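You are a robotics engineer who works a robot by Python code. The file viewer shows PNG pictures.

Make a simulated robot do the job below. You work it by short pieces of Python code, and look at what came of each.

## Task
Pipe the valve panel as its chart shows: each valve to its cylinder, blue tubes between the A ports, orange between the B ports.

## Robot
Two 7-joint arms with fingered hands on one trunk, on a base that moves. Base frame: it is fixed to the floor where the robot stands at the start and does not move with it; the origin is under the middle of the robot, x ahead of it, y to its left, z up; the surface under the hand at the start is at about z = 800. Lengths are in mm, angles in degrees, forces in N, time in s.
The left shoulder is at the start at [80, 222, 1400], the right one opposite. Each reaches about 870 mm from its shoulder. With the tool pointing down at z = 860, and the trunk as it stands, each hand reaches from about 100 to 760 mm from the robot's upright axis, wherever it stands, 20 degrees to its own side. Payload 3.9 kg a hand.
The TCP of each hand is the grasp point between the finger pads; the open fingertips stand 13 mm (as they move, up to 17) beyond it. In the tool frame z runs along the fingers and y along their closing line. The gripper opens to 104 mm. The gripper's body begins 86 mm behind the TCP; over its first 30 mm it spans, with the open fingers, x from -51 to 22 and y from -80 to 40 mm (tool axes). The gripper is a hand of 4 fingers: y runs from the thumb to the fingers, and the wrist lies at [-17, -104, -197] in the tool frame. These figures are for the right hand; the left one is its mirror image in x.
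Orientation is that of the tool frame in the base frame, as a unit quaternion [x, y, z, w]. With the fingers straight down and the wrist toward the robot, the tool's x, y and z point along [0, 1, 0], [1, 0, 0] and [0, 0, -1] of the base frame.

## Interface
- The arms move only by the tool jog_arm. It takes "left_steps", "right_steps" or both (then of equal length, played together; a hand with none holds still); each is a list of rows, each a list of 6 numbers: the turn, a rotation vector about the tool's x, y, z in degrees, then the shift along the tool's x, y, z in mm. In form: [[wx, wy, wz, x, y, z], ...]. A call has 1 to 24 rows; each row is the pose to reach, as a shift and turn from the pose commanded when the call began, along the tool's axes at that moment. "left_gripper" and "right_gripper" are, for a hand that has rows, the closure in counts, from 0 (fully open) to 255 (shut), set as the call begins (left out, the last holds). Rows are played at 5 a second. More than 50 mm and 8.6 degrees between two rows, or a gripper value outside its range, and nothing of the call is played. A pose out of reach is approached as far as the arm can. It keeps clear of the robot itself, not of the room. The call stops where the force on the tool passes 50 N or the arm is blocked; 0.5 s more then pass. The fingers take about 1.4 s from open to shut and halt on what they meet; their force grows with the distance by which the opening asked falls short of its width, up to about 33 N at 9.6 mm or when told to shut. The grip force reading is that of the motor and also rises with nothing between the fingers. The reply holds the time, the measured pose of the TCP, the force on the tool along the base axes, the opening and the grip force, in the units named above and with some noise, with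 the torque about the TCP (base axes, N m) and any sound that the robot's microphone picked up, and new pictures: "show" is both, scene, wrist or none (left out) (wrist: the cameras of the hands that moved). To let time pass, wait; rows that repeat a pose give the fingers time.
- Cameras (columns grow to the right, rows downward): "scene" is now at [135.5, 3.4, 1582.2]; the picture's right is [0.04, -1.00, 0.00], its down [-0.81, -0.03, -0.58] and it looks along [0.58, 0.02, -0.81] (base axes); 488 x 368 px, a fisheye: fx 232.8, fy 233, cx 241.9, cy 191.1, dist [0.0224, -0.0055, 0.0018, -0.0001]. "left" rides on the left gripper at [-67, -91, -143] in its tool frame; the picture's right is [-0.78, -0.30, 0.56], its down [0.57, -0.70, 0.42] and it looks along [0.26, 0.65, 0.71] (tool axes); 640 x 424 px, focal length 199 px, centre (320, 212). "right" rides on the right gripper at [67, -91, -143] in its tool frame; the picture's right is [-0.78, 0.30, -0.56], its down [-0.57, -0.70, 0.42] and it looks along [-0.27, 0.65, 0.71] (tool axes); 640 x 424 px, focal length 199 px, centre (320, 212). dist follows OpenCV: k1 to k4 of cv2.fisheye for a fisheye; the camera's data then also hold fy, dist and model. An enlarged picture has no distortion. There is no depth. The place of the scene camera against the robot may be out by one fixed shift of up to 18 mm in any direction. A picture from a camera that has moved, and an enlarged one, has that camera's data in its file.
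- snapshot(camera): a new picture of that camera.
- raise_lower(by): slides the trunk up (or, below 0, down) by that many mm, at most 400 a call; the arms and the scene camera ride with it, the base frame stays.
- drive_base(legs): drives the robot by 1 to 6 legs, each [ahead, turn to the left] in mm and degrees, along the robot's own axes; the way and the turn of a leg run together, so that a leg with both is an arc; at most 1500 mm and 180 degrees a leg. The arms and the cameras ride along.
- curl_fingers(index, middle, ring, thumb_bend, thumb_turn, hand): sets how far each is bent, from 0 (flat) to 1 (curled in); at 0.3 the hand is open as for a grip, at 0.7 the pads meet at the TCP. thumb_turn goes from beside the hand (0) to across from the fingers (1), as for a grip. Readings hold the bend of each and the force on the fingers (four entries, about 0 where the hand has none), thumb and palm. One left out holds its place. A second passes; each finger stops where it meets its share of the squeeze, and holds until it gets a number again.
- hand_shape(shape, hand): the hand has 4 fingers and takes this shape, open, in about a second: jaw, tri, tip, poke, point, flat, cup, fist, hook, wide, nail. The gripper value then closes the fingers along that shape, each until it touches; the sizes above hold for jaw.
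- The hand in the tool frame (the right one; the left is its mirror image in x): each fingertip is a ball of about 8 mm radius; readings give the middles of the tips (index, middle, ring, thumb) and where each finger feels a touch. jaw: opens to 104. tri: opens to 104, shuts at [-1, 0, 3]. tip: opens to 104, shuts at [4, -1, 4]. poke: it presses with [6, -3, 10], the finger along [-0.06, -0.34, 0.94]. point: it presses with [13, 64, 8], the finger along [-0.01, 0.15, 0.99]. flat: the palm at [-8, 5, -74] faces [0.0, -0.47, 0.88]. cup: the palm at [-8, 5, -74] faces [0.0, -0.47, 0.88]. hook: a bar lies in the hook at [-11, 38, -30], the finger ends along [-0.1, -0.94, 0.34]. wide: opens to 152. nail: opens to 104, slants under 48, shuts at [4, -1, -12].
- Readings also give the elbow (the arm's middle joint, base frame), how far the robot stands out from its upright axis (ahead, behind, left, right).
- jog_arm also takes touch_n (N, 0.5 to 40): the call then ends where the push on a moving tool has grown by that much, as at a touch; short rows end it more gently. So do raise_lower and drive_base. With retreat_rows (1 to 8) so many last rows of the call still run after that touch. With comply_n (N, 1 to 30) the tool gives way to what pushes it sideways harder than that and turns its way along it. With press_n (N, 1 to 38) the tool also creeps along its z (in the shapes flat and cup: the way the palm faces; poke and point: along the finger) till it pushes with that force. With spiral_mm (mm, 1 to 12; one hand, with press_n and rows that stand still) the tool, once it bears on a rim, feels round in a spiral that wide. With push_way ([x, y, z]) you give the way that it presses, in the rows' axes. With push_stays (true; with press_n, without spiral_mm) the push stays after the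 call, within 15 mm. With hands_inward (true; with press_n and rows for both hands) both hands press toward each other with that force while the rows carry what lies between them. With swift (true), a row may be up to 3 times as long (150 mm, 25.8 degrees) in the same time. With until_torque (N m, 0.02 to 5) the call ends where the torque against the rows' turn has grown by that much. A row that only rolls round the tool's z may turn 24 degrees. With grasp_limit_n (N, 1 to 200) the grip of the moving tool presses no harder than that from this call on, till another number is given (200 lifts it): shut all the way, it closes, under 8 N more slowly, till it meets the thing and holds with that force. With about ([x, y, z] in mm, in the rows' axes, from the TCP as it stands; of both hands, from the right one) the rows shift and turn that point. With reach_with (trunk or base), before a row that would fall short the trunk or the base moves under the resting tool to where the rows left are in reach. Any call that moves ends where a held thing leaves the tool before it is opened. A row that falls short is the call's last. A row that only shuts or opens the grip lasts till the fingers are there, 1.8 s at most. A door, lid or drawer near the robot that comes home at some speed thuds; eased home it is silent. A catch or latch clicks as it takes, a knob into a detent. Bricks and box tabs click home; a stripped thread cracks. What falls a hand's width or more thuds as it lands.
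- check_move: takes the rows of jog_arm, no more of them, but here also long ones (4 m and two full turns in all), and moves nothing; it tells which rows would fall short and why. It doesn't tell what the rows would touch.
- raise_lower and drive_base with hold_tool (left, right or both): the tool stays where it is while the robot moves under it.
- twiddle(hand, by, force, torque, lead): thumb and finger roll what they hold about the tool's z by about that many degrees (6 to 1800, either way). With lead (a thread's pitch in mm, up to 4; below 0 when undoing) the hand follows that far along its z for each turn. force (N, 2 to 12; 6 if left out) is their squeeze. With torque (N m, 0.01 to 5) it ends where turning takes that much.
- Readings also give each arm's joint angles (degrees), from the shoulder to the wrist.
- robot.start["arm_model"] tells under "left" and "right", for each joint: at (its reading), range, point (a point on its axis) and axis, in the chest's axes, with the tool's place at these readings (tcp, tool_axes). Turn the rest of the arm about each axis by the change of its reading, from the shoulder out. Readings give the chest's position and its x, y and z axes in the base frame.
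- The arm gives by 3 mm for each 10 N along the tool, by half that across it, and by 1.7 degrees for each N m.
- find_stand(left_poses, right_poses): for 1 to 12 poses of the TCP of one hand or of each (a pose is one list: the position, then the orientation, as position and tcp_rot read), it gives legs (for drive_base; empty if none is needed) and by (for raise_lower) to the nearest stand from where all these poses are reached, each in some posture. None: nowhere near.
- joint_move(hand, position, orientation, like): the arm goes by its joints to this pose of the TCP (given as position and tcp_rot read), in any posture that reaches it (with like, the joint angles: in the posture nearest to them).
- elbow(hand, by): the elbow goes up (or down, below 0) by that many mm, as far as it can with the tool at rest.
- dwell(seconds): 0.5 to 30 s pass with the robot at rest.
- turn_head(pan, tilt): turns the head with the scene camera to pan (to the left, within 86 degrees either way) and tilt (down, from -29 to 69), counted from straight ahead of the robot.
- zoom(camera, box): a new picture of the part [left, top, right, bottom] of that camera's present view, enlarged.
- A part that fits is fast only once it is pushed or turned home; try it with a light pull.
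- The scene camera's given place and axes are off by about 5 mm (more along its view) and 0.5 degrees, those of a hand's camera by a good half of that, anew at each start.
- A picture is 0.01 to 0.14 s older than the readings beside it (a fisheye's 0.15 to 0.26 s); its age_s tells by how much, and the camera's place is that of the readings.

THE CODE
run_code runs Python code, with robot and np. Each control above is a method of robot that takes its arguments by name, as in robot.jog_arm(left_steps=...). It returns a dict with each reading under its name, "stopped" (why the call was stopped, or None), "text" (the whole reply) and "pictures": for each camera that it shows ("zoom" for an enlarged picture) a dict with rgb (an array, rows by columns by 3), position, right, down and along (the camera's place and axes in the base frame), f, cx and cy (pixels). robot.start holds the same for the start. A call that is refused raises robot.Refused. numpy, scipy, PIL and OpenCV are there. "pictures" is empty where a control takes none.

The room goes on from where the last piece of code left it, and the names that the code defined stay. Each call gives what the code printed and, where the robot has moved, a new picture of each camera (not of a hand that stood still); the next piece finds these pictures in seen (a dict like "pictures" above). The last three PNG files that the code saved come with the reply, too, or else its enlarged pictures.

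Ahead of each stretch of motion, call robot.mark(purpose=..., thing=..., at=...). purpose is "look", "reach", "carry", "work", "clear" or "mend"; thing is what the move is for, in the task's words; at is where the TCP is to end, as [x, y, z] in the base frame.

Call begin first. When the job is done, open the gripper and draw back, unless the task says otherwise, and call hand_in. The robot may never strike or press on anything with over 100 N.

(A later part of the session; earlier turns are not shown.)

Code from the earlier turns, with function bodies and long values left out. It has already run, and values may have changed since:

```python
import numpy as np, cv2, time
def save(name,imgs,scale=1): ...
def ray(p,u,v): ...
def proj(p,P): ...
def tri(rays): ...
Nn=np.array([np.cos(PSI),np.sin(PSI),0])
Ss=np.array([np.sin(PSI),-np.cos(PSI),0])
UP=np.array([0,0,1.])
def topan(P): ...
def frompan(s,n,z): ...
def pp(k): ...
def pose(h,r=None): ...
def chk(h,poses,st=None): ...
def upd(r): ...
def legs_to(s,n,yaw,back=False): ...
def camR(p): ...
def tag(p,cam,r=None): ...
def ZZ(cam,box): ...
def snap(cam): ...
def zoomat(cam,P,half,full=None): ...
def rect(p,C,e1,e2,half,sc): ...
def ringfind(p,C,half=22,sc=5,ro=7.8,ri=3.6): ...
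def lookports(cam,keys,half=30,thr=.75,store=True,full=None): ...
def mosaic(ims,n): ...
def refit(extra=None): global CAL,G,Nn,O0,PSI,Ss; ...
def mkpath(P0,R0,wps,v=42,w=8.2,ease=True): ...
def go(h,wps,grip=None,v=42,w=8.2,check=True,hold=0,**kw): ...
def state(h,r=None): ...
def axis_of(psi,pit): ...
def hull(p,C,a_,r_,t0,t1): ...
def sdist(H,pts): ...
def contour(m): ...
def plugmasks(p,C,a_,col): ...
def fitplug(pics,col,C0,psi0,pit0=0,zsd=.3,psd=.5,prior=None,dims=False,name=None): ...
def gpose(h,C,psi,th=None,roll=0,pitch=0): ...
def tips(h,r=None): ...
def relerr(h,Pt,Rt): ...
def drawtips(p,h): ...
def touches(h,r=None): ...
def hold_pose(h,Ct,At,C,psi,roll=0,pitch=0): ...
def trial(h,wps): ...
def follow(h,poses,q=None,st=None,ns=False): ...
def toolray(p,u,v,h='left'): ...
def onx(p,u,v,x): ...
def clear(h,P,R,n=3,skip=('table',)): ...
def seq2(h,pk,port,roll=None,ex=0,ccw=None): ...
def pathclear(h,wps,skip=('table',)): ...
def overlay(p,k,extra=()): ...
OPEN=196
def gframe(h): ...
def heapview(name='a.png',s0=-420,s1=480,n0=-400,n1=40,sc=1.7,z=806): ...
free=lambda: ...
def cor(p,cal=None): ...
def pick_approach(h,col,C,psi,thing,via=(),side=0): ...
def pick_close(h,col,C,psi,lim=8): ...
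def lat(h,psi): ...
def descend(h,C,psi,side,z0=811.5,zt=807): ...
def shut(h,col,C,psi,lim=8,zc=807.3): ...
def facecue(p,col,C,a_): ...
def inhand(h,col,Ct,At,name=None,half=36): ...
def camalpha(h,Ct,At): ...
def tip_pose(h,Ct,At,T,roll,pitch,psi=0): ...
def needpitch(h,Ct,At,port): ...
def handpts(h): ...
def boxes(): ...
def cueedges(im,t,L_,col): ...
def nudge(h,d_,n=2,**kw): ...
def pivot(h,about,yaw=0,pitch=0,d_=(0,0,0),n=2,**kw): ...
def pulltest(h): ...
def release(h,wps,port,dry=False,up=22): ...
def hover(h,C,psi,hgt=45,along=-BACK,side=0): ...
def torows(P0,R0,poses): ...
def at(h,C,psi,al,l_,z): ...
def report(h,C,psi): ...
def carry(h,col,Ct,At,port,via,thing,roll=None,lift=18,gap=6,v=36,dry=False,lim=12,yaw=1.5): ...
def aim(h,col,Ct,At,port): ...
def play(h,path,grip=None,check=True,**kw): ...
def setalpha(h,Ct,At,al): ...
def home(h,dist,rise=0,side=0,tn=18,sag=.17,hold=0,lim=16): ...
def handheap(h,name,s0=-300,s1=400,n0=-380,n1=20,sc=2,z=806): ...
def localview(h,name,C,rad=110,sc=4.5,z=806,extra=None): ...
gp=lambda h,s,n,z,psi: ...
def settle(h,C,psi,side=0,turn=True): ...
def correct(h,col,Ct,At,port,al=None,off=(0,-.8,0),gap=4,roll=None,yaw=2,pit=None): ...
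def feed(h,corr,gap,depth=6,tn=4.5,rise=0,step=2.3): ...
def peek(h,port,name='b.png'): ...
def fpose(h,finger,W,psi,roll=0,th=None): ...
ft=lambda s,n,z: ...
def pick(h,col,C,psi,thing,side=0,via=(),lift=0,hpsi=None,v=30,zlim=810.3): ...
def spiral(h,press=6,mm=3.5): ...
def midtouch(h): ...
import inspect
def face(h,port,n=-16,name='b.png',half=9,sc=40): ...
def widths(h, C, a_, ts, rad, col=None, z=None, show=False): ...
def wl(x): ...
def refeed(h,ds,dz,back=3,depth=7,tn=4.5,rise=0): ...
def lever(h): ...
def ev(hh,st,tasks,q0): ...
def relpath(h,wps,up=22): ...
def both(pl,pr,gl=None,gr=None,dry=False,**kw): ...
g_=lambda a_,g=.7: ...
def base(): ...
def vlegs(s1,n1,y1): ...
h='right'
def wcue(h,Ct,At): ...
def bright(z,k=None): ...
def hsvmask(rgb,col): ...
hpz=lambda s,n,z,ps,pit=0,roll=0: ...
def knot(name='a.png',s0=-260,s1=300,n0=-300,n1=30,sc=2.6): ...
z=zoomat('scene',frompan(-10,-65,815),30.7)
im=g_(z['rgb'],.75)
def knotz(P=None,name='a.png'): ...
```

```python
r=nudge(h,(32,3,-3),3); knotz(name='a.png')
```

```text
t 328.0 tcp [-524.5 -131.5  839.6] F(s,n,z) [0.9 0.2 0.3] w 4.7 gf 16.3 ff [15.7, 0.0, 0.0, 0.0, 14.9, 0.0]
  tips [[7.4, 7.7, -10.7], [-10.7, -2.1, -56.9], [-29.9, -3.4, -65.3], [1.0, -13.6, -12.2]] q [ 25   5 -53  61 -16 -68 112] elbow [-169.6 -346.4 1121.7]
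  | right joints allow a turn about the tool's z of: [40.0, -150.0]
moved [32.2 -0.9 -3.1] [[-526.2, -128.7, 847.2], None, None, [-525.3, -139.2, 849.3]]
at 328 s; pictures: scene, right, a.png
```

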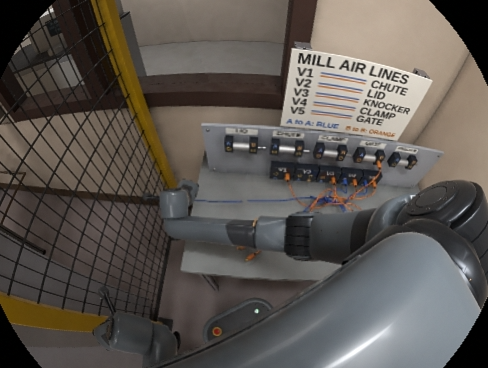

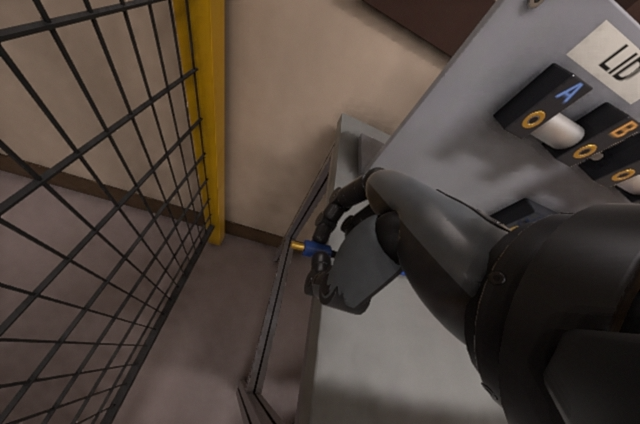

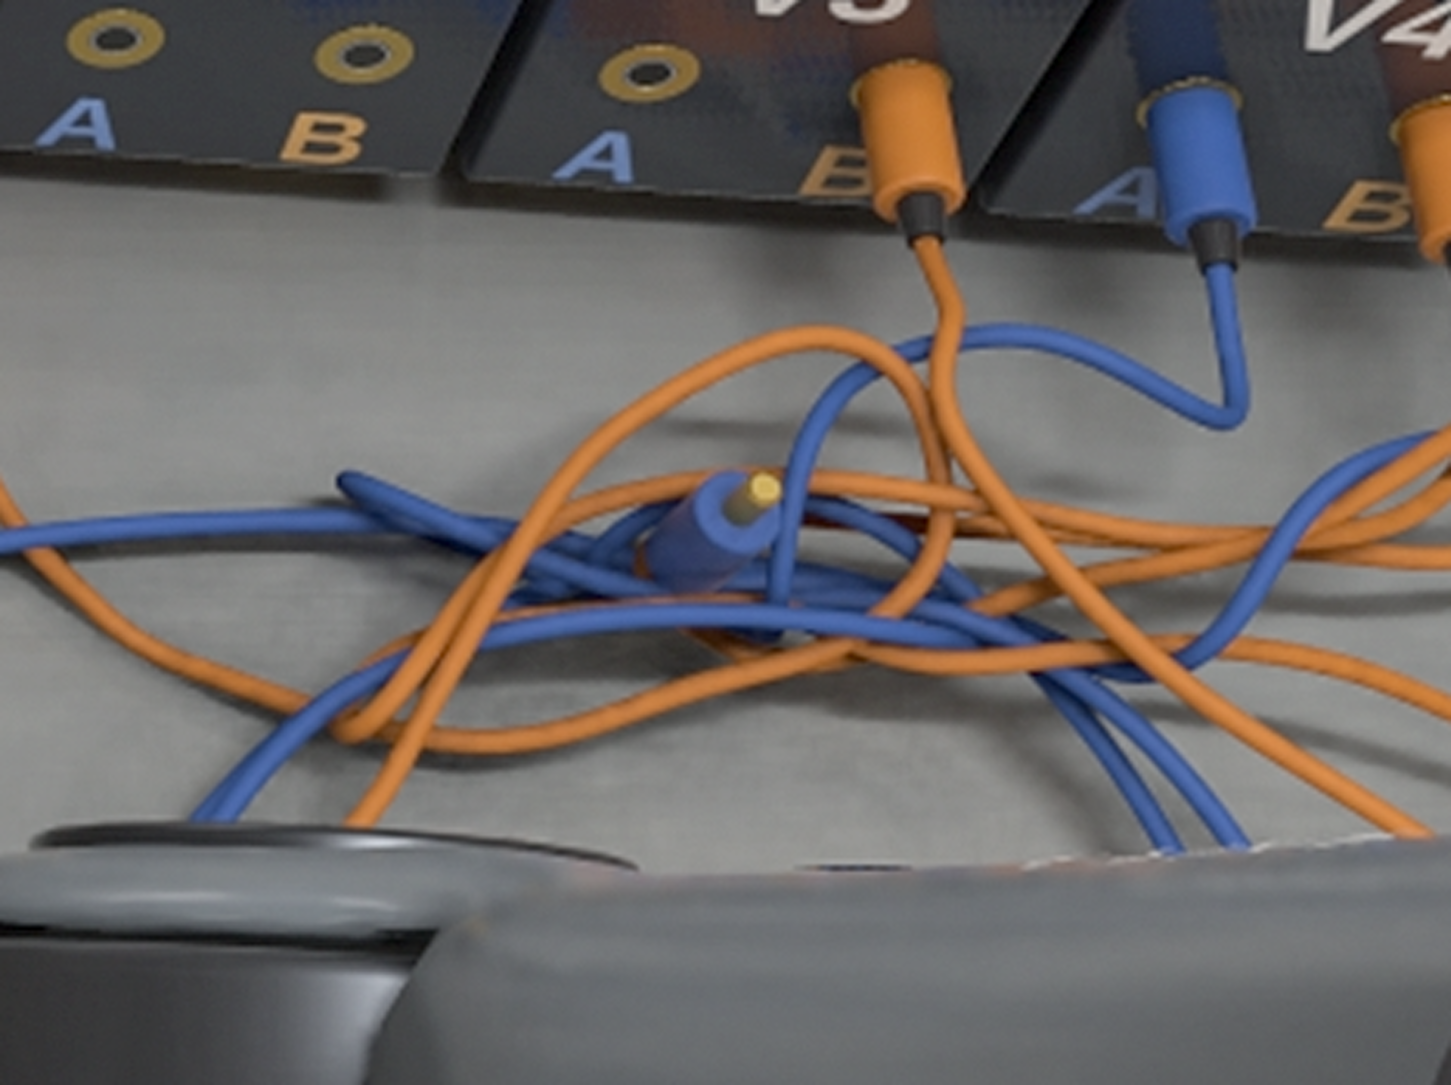

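```python
P,R=pose(h)
r=go(h,[(P-Ss*75-UP*14-Nn*6,R)],v=7,grip=255,grasp_limit_n=17,touch_n=9); state(h); print(touches(h))
knotz(); save('b.png',[g_(zoomat(h,pose(h)[0],50)['rgb'])])
```

```text
STOPPED: stopped in row 9 (right hand): the force on the tool changed by as much as was asked; the commanded pose now lies on the row's line, as far along as the tool got
t 331.0 tcp [-563.2 -132.6  829.1] F(s,n,z) [ 5.8  0.9 -0.6] w 4.7 gf 17.1 ff [16.9, 0.1, 0.0, 0.1, 16.4, 0.0]
  tips [[7.4, 7.7, -10.7], [-10.7, -2.1, -56.9], [-29.9, -3.4, -65.3], [0.3, -12.4, -12.9]] q [ 33  -2 -56  46 -13 -65 117] elbow [-221.  -347.6 1145.2]
  | right joints allow a turn about the tool's z of: [20.0, -130.0]
  | stopped in row 9 (right hand): the force on the tool changed by as much as was asked; the commanded pose now lies on the row's line, as far along as the tool got
[[-565.1, -127.8, 835.8], None, None, [-564.8, -139.8, 838.4]]
at 332 s; pictures: scene, right, a.png, b.png
```

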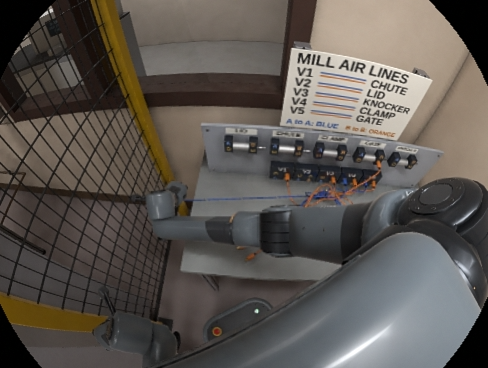

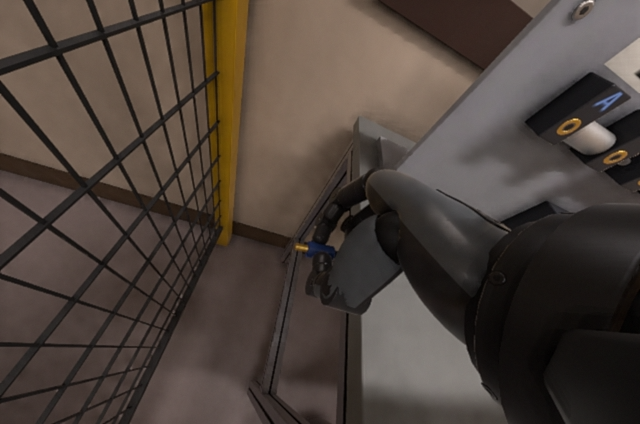

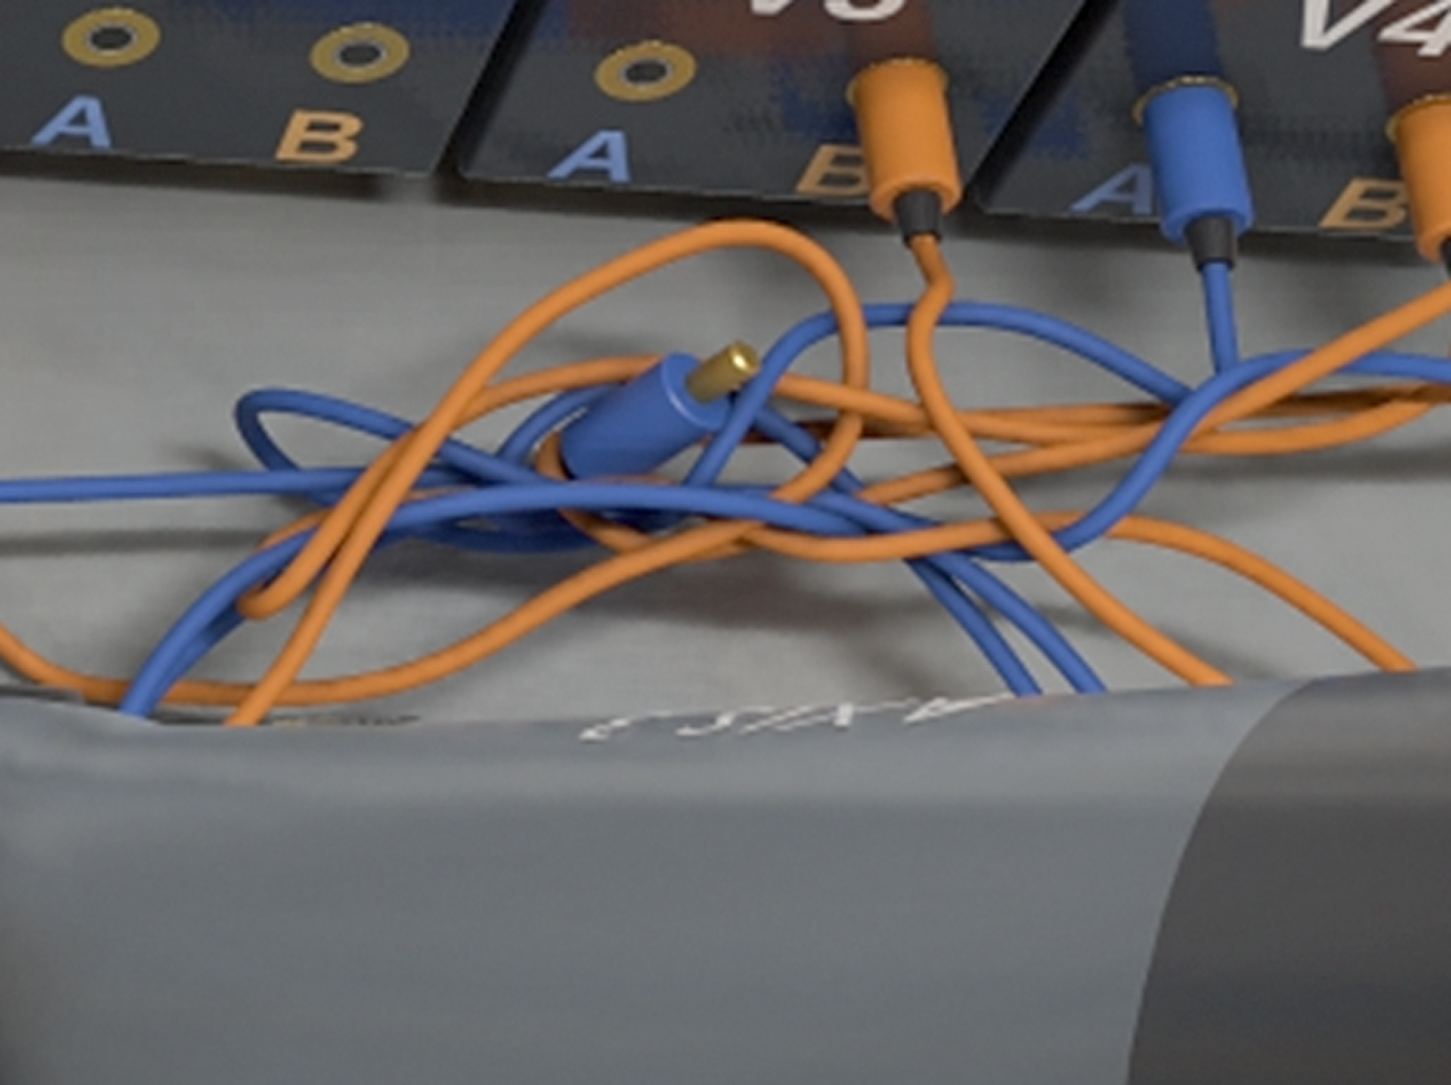

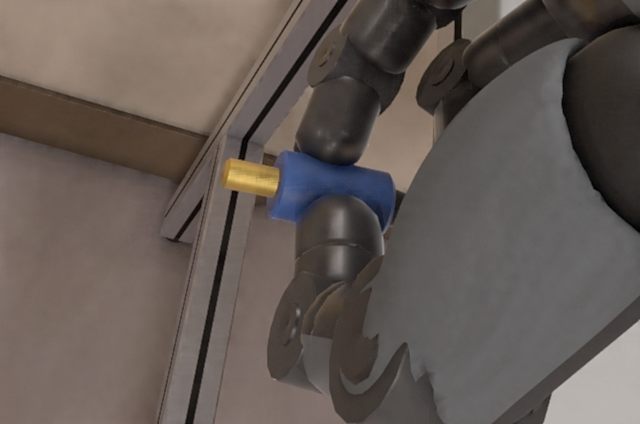

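```python
robot.mark(purpose='mend',thing='blue plug laid down while its twin is freed',at=frompan(-425,-125,797).tolist())
r=go(h,[hpz(-490,-128,838,100),hpz(-440,-125,822,100),hpz(-432,-125,813,100)],v=26,grip=255,grasp_limit_n=9)
P,R=pose(h)
r=play(h,[(P-UP*d_,R) for d_ in(2.5,5,7.5,10)],check=False,touch_n=2.5); state(h); print(touches(h))
knotz()
```

```text
STOPPED: stopped in row 4 (right hand): the force on the tool changed by as much as was asked; the commanded pose now lies on the row's line, as far along as the tool got
t 335.4 tcp [-432.5 -126.   798.9] F(s,n,z) [-0.3 -0.8  0.3] w 6.1 gf 8.9 ff [11.1, 0.1, 0.1, 0.1, 10.9, 0.0]
  tips [[7.7, 7.9, -11.7], [-10.7, -2.1, -56.9], [-29.9, -3.4, -65.3], [0.9, -14.1, -13.1]] q [ 14  17 -53  72 -18 -62 115] elbow [ -87.  -348.5 1107.4]
  | right joints allow a turn about the tool's z of: [100.0, -160.0]
  | stopped in row 4 (right hand): the force on the tool changed by as much as was asked; the commanded pose now lies on the row's line, as far along as the tool got
[[-434.3, -122.6, 805.2], None, None, [-432.7, -135.5, 809.8]]
at 335 s; pictures: scene, right, a.png
```

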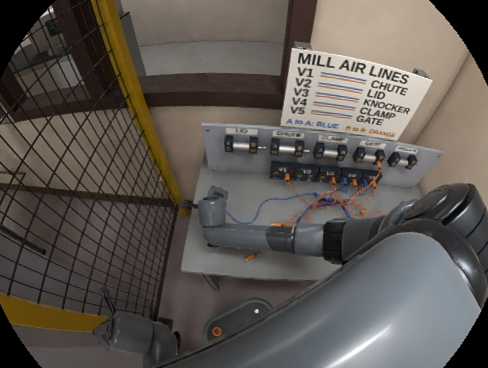

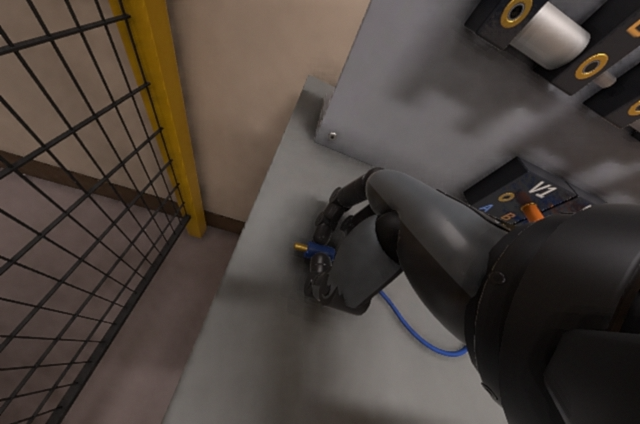

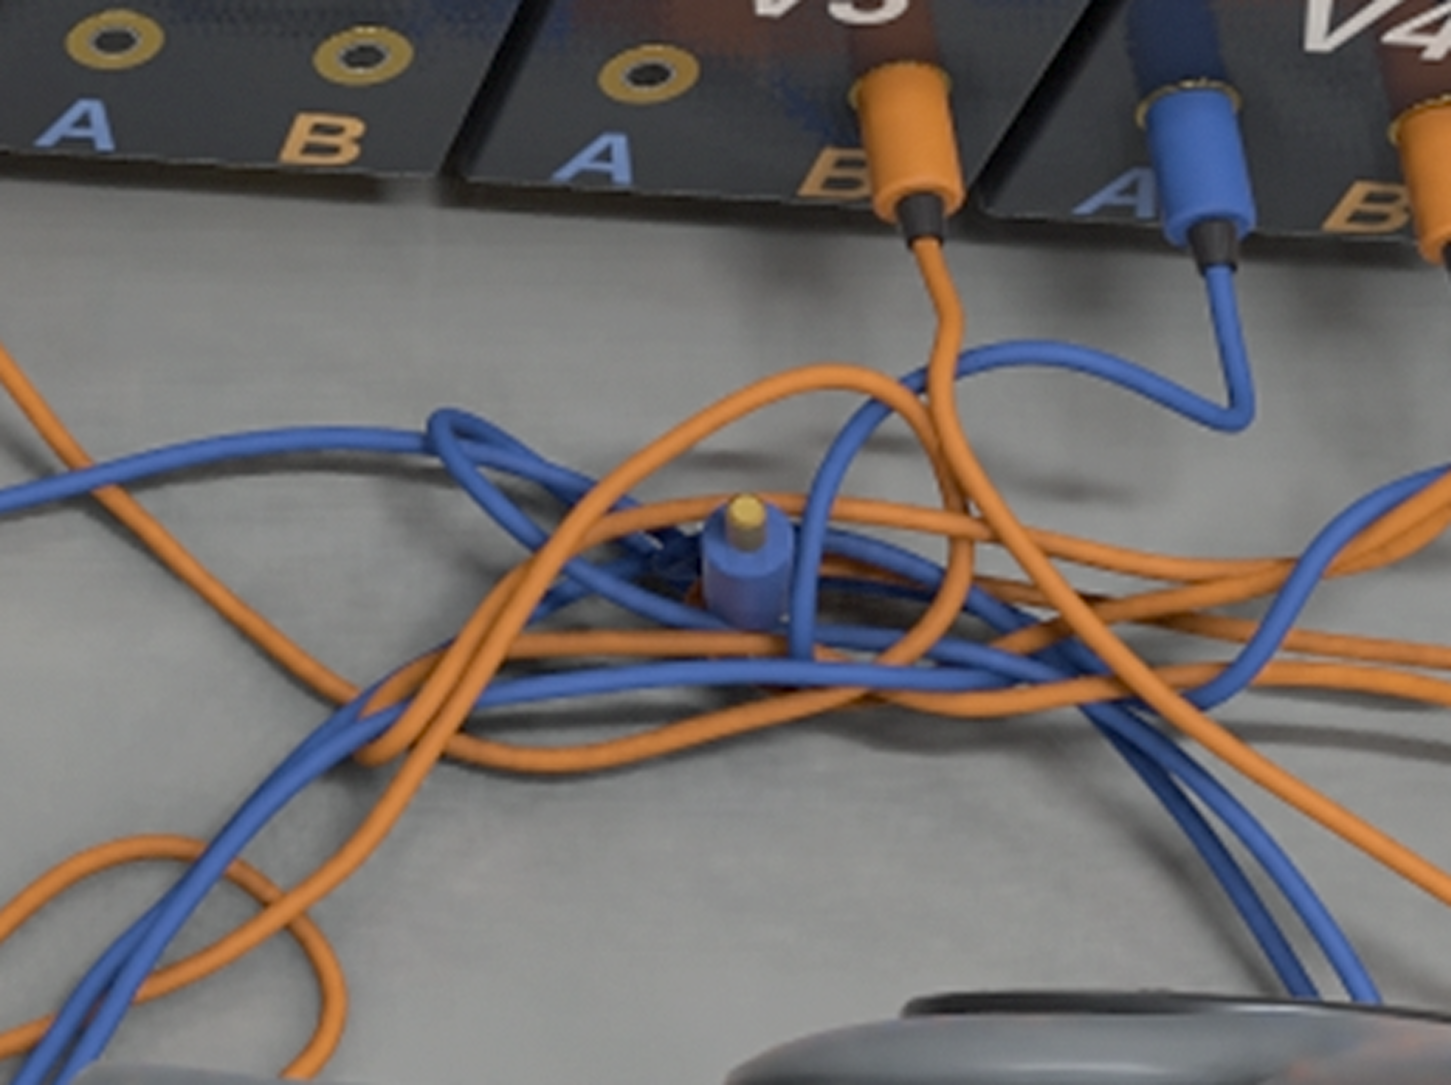

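```python
P,R=pose(h)
robot.mark(purpose='reach',thing='blue plug standing in the knot',at=frompan(-5,-75,845).tolist())
wps=[(P+UP*4,R),(P+UP*35,R),gp(h,-250,-150,900,65),gp(h,-20,-135,915,18)]
path=[(P,R)]+mkpath(P,R,wps[1:]); r=play(h,path,grip=OPEN); state(h)
fr=snap(h); zr=zoomat(h,frompan(-5,-70,840),45,fr); save('a.png',[g_(zr['rgb'])],2.2)
zs=zoomat('scene',frompan(-10,-65,815),30.7); save('b.png',[g_(zs['rgb'])],2.5)
```

```text
t 339.5 tcp [ -16.1 -127.6  903.2] F(s,n,z) [-0.9  0.6  0.5] w 24.6 gf 0.0 ff [0.0, 0.1, 0.1, 0.1, 0.0, 0.1]
  tips [[8.7, 19.7, -12.3], [-11.1, -4.5, -46.5], [-30.0, -6.5, -54.4], [1.3, -21.1, -13.0]] q [-32  29 -11 114 -17 -87 146] elbow [  94.2 -502.6 1151.7]
  | right joints allow a turn about the tool's z of: [90.0, -150.0]
at 339 s; pictures: scene, right, a.png, b.png
```

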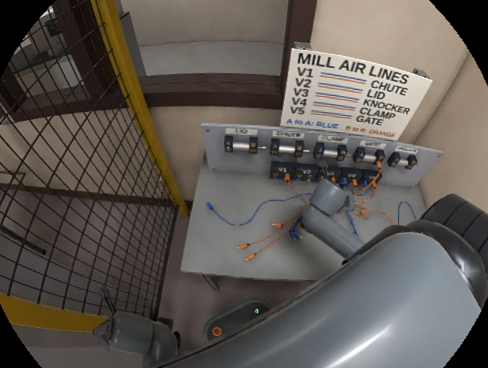

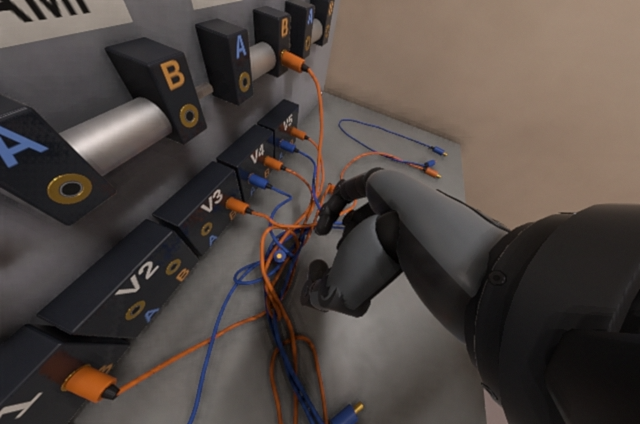

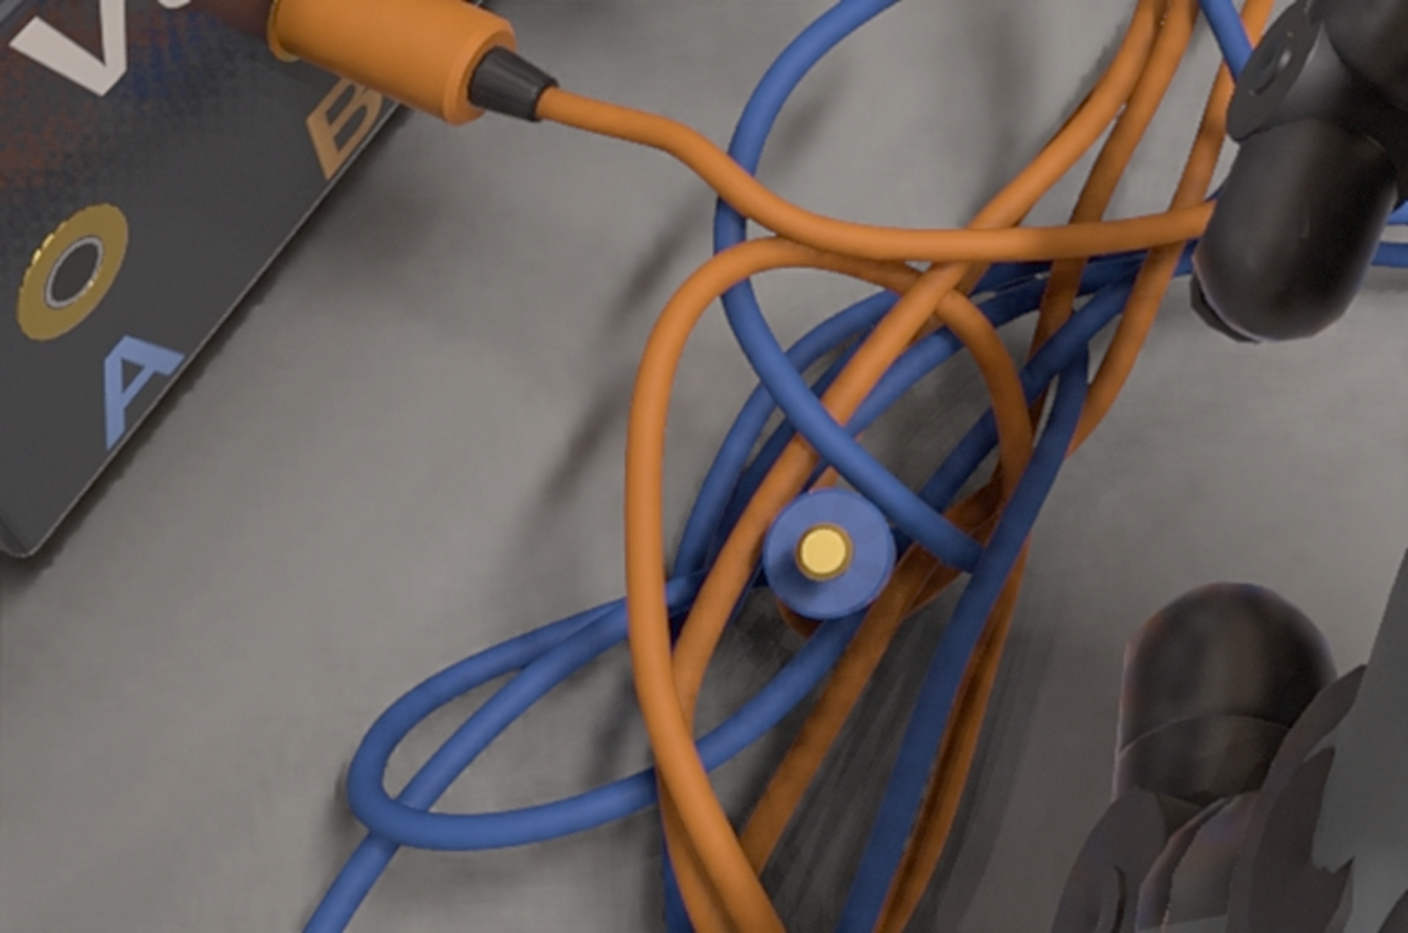

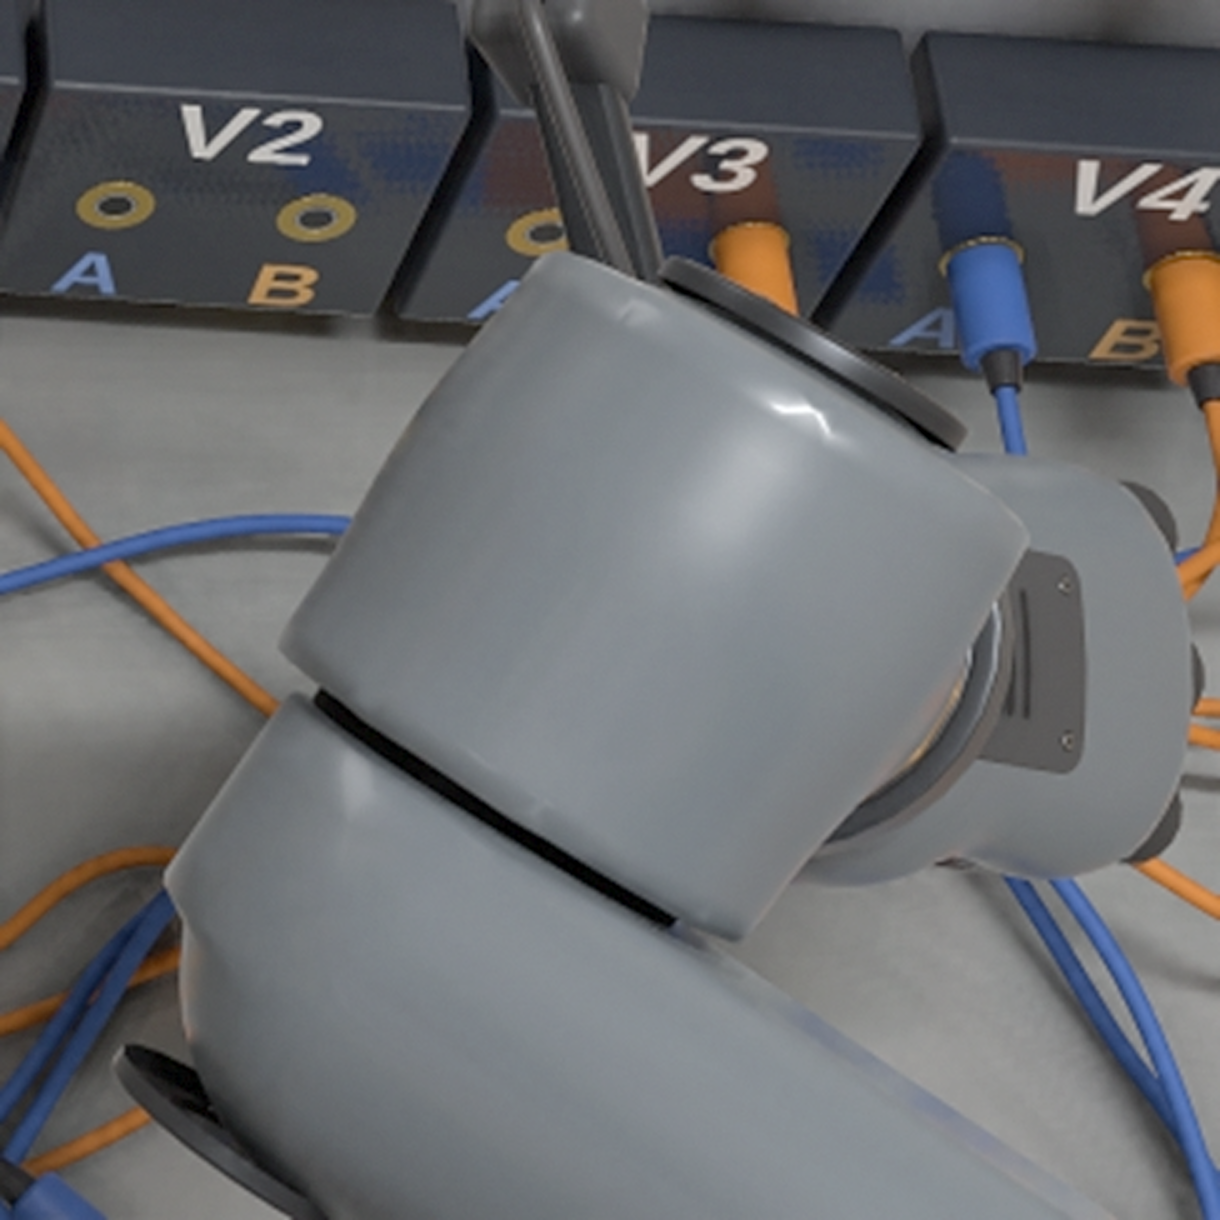

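```python
zrc,zsc=cor(zr),cor(zs)
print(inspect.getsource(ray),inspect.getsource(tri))
def rr(u,v): return ray(zrc,u/2.2,v/2.2)
def rs_(u,v): return ray(zsc,u/3.1+10,v/3.1+70)
print('tip',tri([rr(823,551),rs_(746,511)])); 
x=tri([rr(823,551),rs_(746,511)]); tipP=x[0] if isinstance(x,tuple) else x
x=tri([rr(829,553),rs_(746,538)]); faceP=x[0] if isinstance(x,tuple) else x
print(topan(tipP),topan(faceP),np.linalg.norm(tipP-faceP),'depth',(faceP-zrc['position'])@zrc['along'],'expected',14*zrc['f']/59.5,'cam',topan(zrc['position']))
def curve(pr,ps):
    for u,v in pr:
        best=None
        pts=np.concatenate([np.linspace(ps[i],ps[i+1],20) for i in range(len(ps)-1)])
        o1,d1=rr(u,v)
        for a,b in pts:
            o2,d2=rs_(a,b); n_=np.cross(d1,d2); e=abs((o2-o1)@n_)/np.linalg.norm(n_)
            if best is None or e<best[0]: t=np.cross(o2-o1,d2)@n_/(n_@n_); best=(e,o1+d1*t)
        print('  ',topan(best[1]).round(0),round(best[0],1),end='')
    print()
print('B3'); curve([(735,290),(800,400),(880,490),(960,550)],[(960,365),(880,410),(825,480),(805,560),(800,650)])
print('O4up'); curve([(900,325),(800,465),(720,590),(685,690)],[(1000,528),(880,512),(770,500),(680,508),(600,530),(520,580)])
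print('O1arch'); curve([(700,280),(645,420),(645,600),(690,780)],[(930,430),(880,385),(810,378),(700,420),(600,500),(520,610),(450,720)])
print('B1arch'); curve([(1040,480),(980,610),(920,780)],[(1000,680),(800,670),(600,680),(450,700),(350,740)])
```

```text
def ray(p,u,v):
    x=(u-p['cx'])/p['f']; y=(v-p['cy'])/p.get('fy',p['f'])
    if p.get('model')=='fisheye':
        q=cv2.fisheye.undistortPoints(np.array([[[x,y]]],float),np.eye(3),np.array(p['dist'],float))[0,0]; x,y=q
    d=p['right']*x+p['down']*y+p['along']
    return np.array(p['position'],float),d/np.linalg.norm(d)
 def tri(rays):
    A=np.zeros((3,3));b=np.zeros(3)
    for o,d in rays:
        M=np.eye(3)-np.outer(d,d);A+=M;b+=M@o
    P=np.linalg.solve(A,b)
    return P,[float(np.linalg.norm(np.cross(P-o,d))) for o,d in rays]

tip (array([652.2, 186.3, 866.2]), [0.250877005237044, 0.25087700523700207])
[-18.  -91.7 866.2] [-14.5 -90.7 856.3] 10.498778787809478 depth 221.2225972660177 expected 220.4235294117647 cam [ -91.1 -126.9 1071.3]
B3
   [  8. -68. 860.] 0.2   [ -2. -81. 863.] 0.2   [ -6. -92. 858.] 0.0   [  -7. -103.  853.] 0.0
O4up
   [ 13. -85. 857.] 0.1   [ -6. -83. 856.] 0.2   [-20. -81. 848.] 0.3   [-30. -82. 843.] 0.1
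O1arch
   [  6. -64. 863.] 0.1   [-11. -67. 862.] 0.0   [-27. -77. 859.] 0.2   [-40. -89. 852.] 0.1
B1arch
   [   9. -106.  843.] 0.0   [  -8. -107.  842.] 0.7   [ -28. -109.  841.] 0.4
at 339 s; pictures: none, as the robot has not moved
```

```python
aB=(tipP-faceP)/np.linalg.norm(tipP-faceP); aB=(aB+(zrc['position']-faceP)/np.linalg.norm(zrc['position']-faceP)); aB/=np.linalg.norm(aB); print(aB@np.c_[Ss,Nn,UP])
Pp=faceP-aB*7
rl=min(np.arange(-15,15,.5),key=lambda r_: abs((gpose(h,Pp,90,th=6,roll=r_)[1]@gframe(h)[0][:,1])@aB)); print(rl)
gB=lambda d_: gpose(h,Pp+aB*d_,90,th=6,roll=rl)
print(clear(h,*gB(0),3))
lay=frompan(160,-265,809)
sq=[gp(h,-25,-115,905,55),gB(35),gB(0),gpose(h,Pp+aB*25+Ss*10,90,th=10),gpose(h,frompan(80,-190,870),120,th=20),gpose(h,lay,140)]+seq2(h,(160,-265,140),'KNA',roll=28)[2:]
print(chk(h,sq))
for q,e in follow(h,mkpath(*pose(h),sq))[::4]: print(q.round(0),round(e,1))
```

```text
[-0.3 -0.1  0.9]
-7.5
[(21.3, 'ixpip', 'plugV3B'), (31.3, 'ring', 'plugV3B'), (38.4, 'ring', 'plugV4A')]
right hand would fall short: row 8, 9, 10 (row 8: joint 1, 7 at its end (1 is at the shoulder); short by 54.0 mm and 32.0 degrees; another posture of the arm reaches the last pose; with reach_with the robot looks for a place from which the rows are in reach)
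[-33.  30. -12. 115. -17. -83. 144.] 0.0
[-41.  45. -12. 114. -14. -55. 131.] 0.0
[-38.  56. -18. 107. -22. -44. 119.] 0.0
[-43.  65. -16. 101. -16. -18. 114.] 0.0
[-53.  53.  -4.  76. -27.  33.  93.] 0.0
[-51.  53.  -5.  66. -24.  39.  95.] 0.0
[-66.  64.   2.  88. -16.  14. 127.] 22.5
[-66.  81.   9.  98.  -4.  -1. 161.] 254.0
[-66.  50.  64. 138.  24.   1. 165.] 1072.9
[-48.  67.  19.  94.  62. -58. 137.] 0.0
at 339 s; pictures: scene
```

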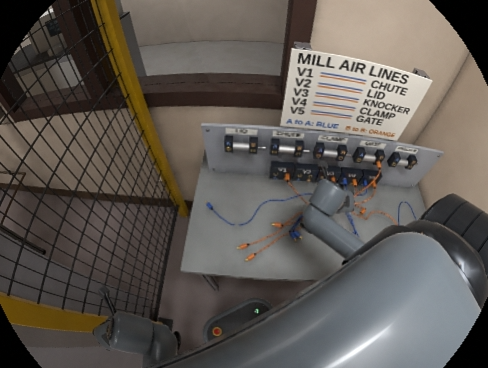

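```python
for pull,lay_ in[((150,-130,890,70),(-10,-270,90)),((110,-150,890,90),(-10,-270,100)),((170,-120,900,50),(0,-265,60))]:
    sq=[gp(h,-25,-115,905,55),gB(35),gB(0),gpose(h,Pp+aB*25+Ss*10,90,th=10),gpose(h,frompan(*pull[:3]),pull[3],th=20),gpose(h,frompan(lay_[0],lay_[1],809),lay_[2])]+seq2(h,lay_,'KNA',roll=28)[2:]
    print(chk(h,sq))
    for q,e in follow(h,mkpath(*pose(h),sq))[8::5]: print(q.round(0),round(e,1))
```

```text
ok
[-38.  56. -18. 107. -22. -44. 119.] 0.0
[-50.  61.  -8. 101. -12. -25. 123.] 0.0
[-58.  37.  -3.  99. -30. -12. 119.] 0.0
[-61.  41.  -7. 110. -22. -24. 124.] 0.0
[-65.  63.   9. 115.  27. -41. 137.] 0.0
[-52.  74.  16.  94.  67. -52. 141.] 0.0
ok
[-38.  56. -18. 107. -22. -44. 119.] 0.0
[-54.  60.  -5.  98. -17. -13. 120.] 0.0
[-56.  31.  -6.  96. -35.  -1. 106.] 0.0
[-66.  55.  -1. 115.  -4. -27. 127.] 0.9
[-66.  68.  13. 111.  40. -40. 138.] 0.2
[-47.  78.  11.  90.  71. -51. 140.] 0.0
ok
[-38.  56. -18. 107. -22. -44. 119.] 0.0
[-47.  60. -10. 105.  -9. -36. 124.] 0.0
[-57.  44.  -2. 104. -17. -34. 135.] 0.0
[-56.  25. -11. 105. -38. -36. 138.] 0.0
[-57.  47.  12. 117.  23. -56. 133.] 0.0
[-37.  60.  21.  90.  56. -66. 131.] 0.0
at 339 s; pictures: scene
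```

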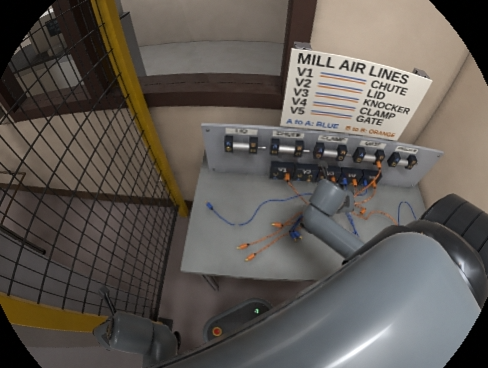

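```python
sq=[gp(h,-25,-115,905,55),gB(35),gB(0),gpose(h,Pp+aB*28-Nn*6,92,th=10),gpose(h,frompan(-15,-170,900),135,th=18),gpose(h,frompan(-30,-285,860),160),gpose(h,frompan(-35,-300,809),160)]+seq2(h,(-35,-300,160),'KNA',roll=28)[2:]
print(chk(h,sq))
for q,e in follow(h,mkpath(*pose(h),sq))[8::4]: print(q.round(0),round(e,1))
r=go(h,[gp(h,-25,-112,905,55),gB(38),gB(27)],grip=210,v=30); state(h)
T=tips(h)[[0,3]]; print(topan(T[0]),topan(T[1]),topan(Pp+aB*27))
zr2=zoomat(h,faceP,40); im=g_(zr2['rgb']).copy()
for W,c_ in((faceP,(0,255,0)),(tipP,(255,0,0)),(T[0],(255,255,0)),(T[1],(255,255,0)),(T[0]-aB*27,(0,255,255)),(T[1]-aB*27,(0,255,255))): cv2.circle(im,tuple(int(x) for x in proj(cor(zr2),W)),3,c_,-1)
save('a.png',[im],2.2)
```

```text
right hand would fall short: row 9, 10, 11 (row 9: joint 1, 7 at its end (1 is at the shoulder); short by 103.0 mm and 47.0 degrees; another posture of the arm reaches the last pose; with reach_with the robot looks for a place from which the rows are in reach)
[-37.  56. -18. 107. -22. -44. 119.] 0.0
[-41.  69. -18. 106. -14. -23. 112.] 0.0
[-50.  72. -12. 100. -22.  12. 100.] 0.0
[-43.  65. -26.  91. -32.  27.  85.] 0.0
[-55.  64. -16.  98. -23.  13.  97.] 0.0
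[-66.  70.  -2. 107.  -9.  -1. 117.] 49.4
[-66.  75.   8. 112.  16. -14. 128.] 164.9
[-66.  65.  17. 110.  48. -38. 119.] 7.3
[-57.  67.  21. 100.  62. -53. 137.] 0.0
t 342.0 tcp [-19.8 -92.1 862.6] F(s,n,z) [ 0.5 -0.3 -0.5] w 19.1 gf 0.0 ff [0.0, 0.1, 0.0, 0.0, 0.0, 0.1]
  tips [[9.7, 16.0, -11.7], [-11.1, -4.5, -46.5], [-30.0, -6.5, -54.4], [0.2, -17.7, -12.9]] q [-36  56 -20 104 -25 -41 117] elbow [ 172.2 -440.9 1237.6]
  | right joints allow a turn about the tool's z of: [130.0, -330.0]
[-23.4 -76.2 877.5] [ -23.7 -110.9  873.1] [-21.1 -93.2 875. ]
at 342 s; pictures: scene, right, a.png
```

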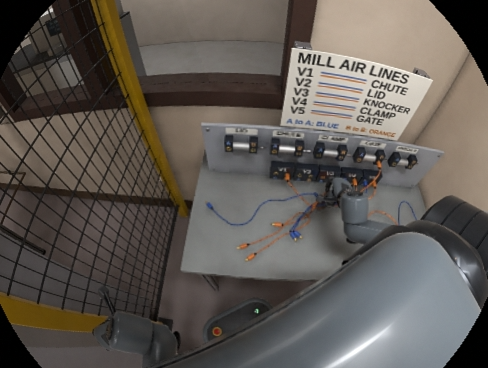

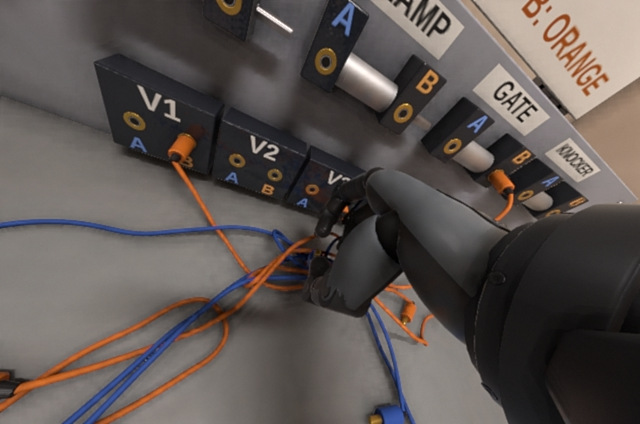

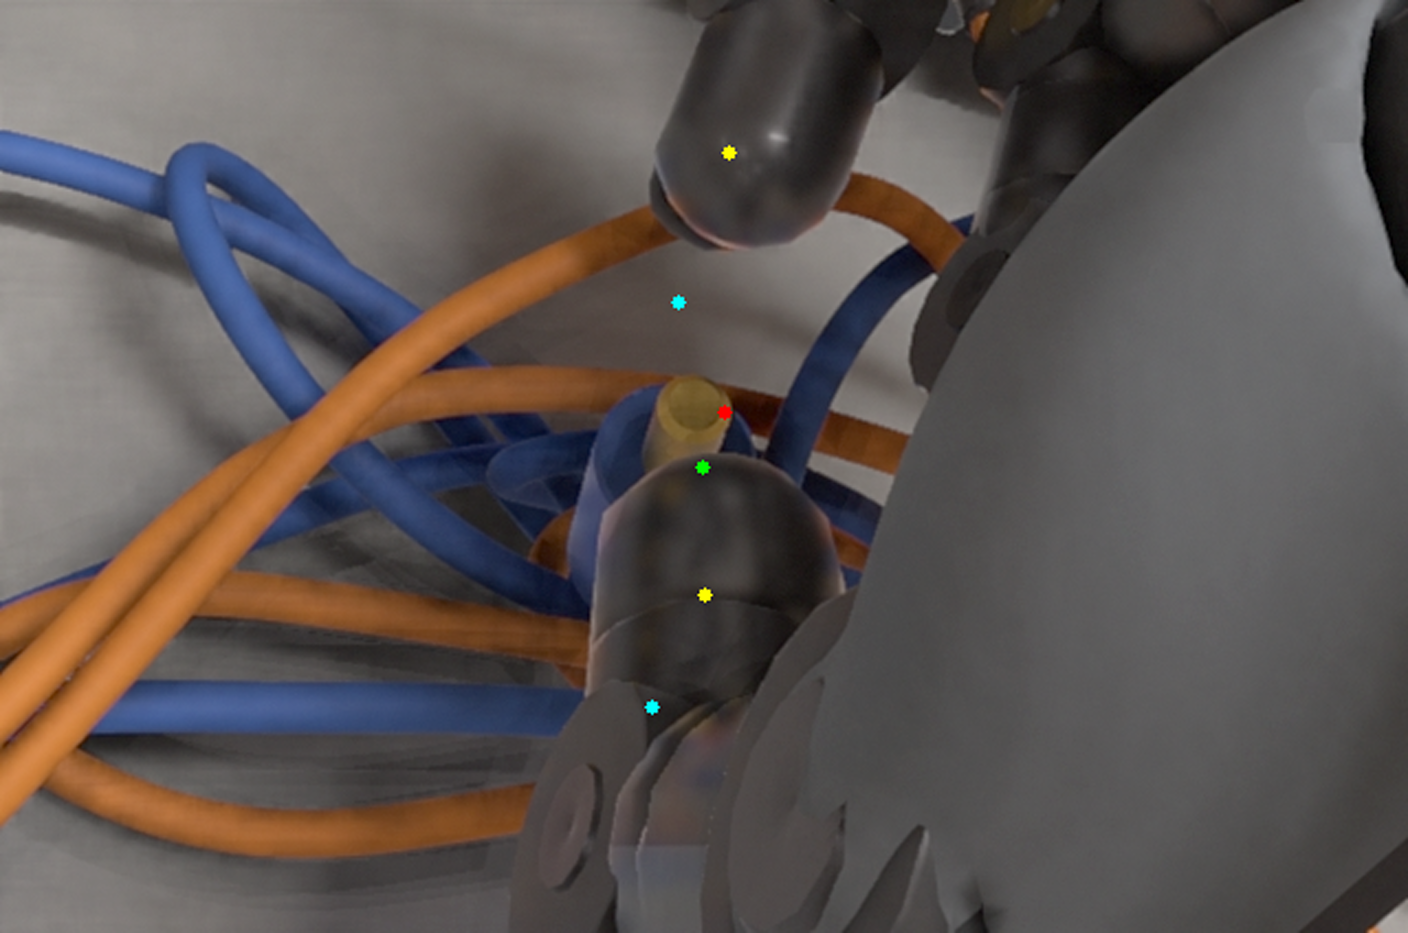

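```python
P,R=pose(h)
path=[(P-Ss*2.6*min(1,d_/8)-aB*d_,R) for d_ in(6,12,18,23,27)]
r=play(h,path,check=False); state(h)
def tipview(W,name='a.png',half=40):
    z=zoomat(h,W,half); save(name,[g_(z['rgb'],.65)],2.2)
tipview(faceP)
```

```text
t 343.2 tcp [-13.1 -89.4 839.2] F(s,n,z) [0.5 0.1 0.1] w 19.1 gf 0.1 ff [0.0, 0.0, 0.0, 0.0, 0.0, 0.0]
  tips [[9.7, 16.0, -11.7], [-11.1, -4.5, -46.5], [-30.0, -6.5, -54.4], [0.2, -17.7, -12.9]] q [-34  54 -22  97 -28 -38 119] elbow [ 161.8 -441.8 1226.1]
  | right joints allow a turn about the tool's z of: [200.0, -330.0]
at 343 s; pictures: scene, right, a.png
```

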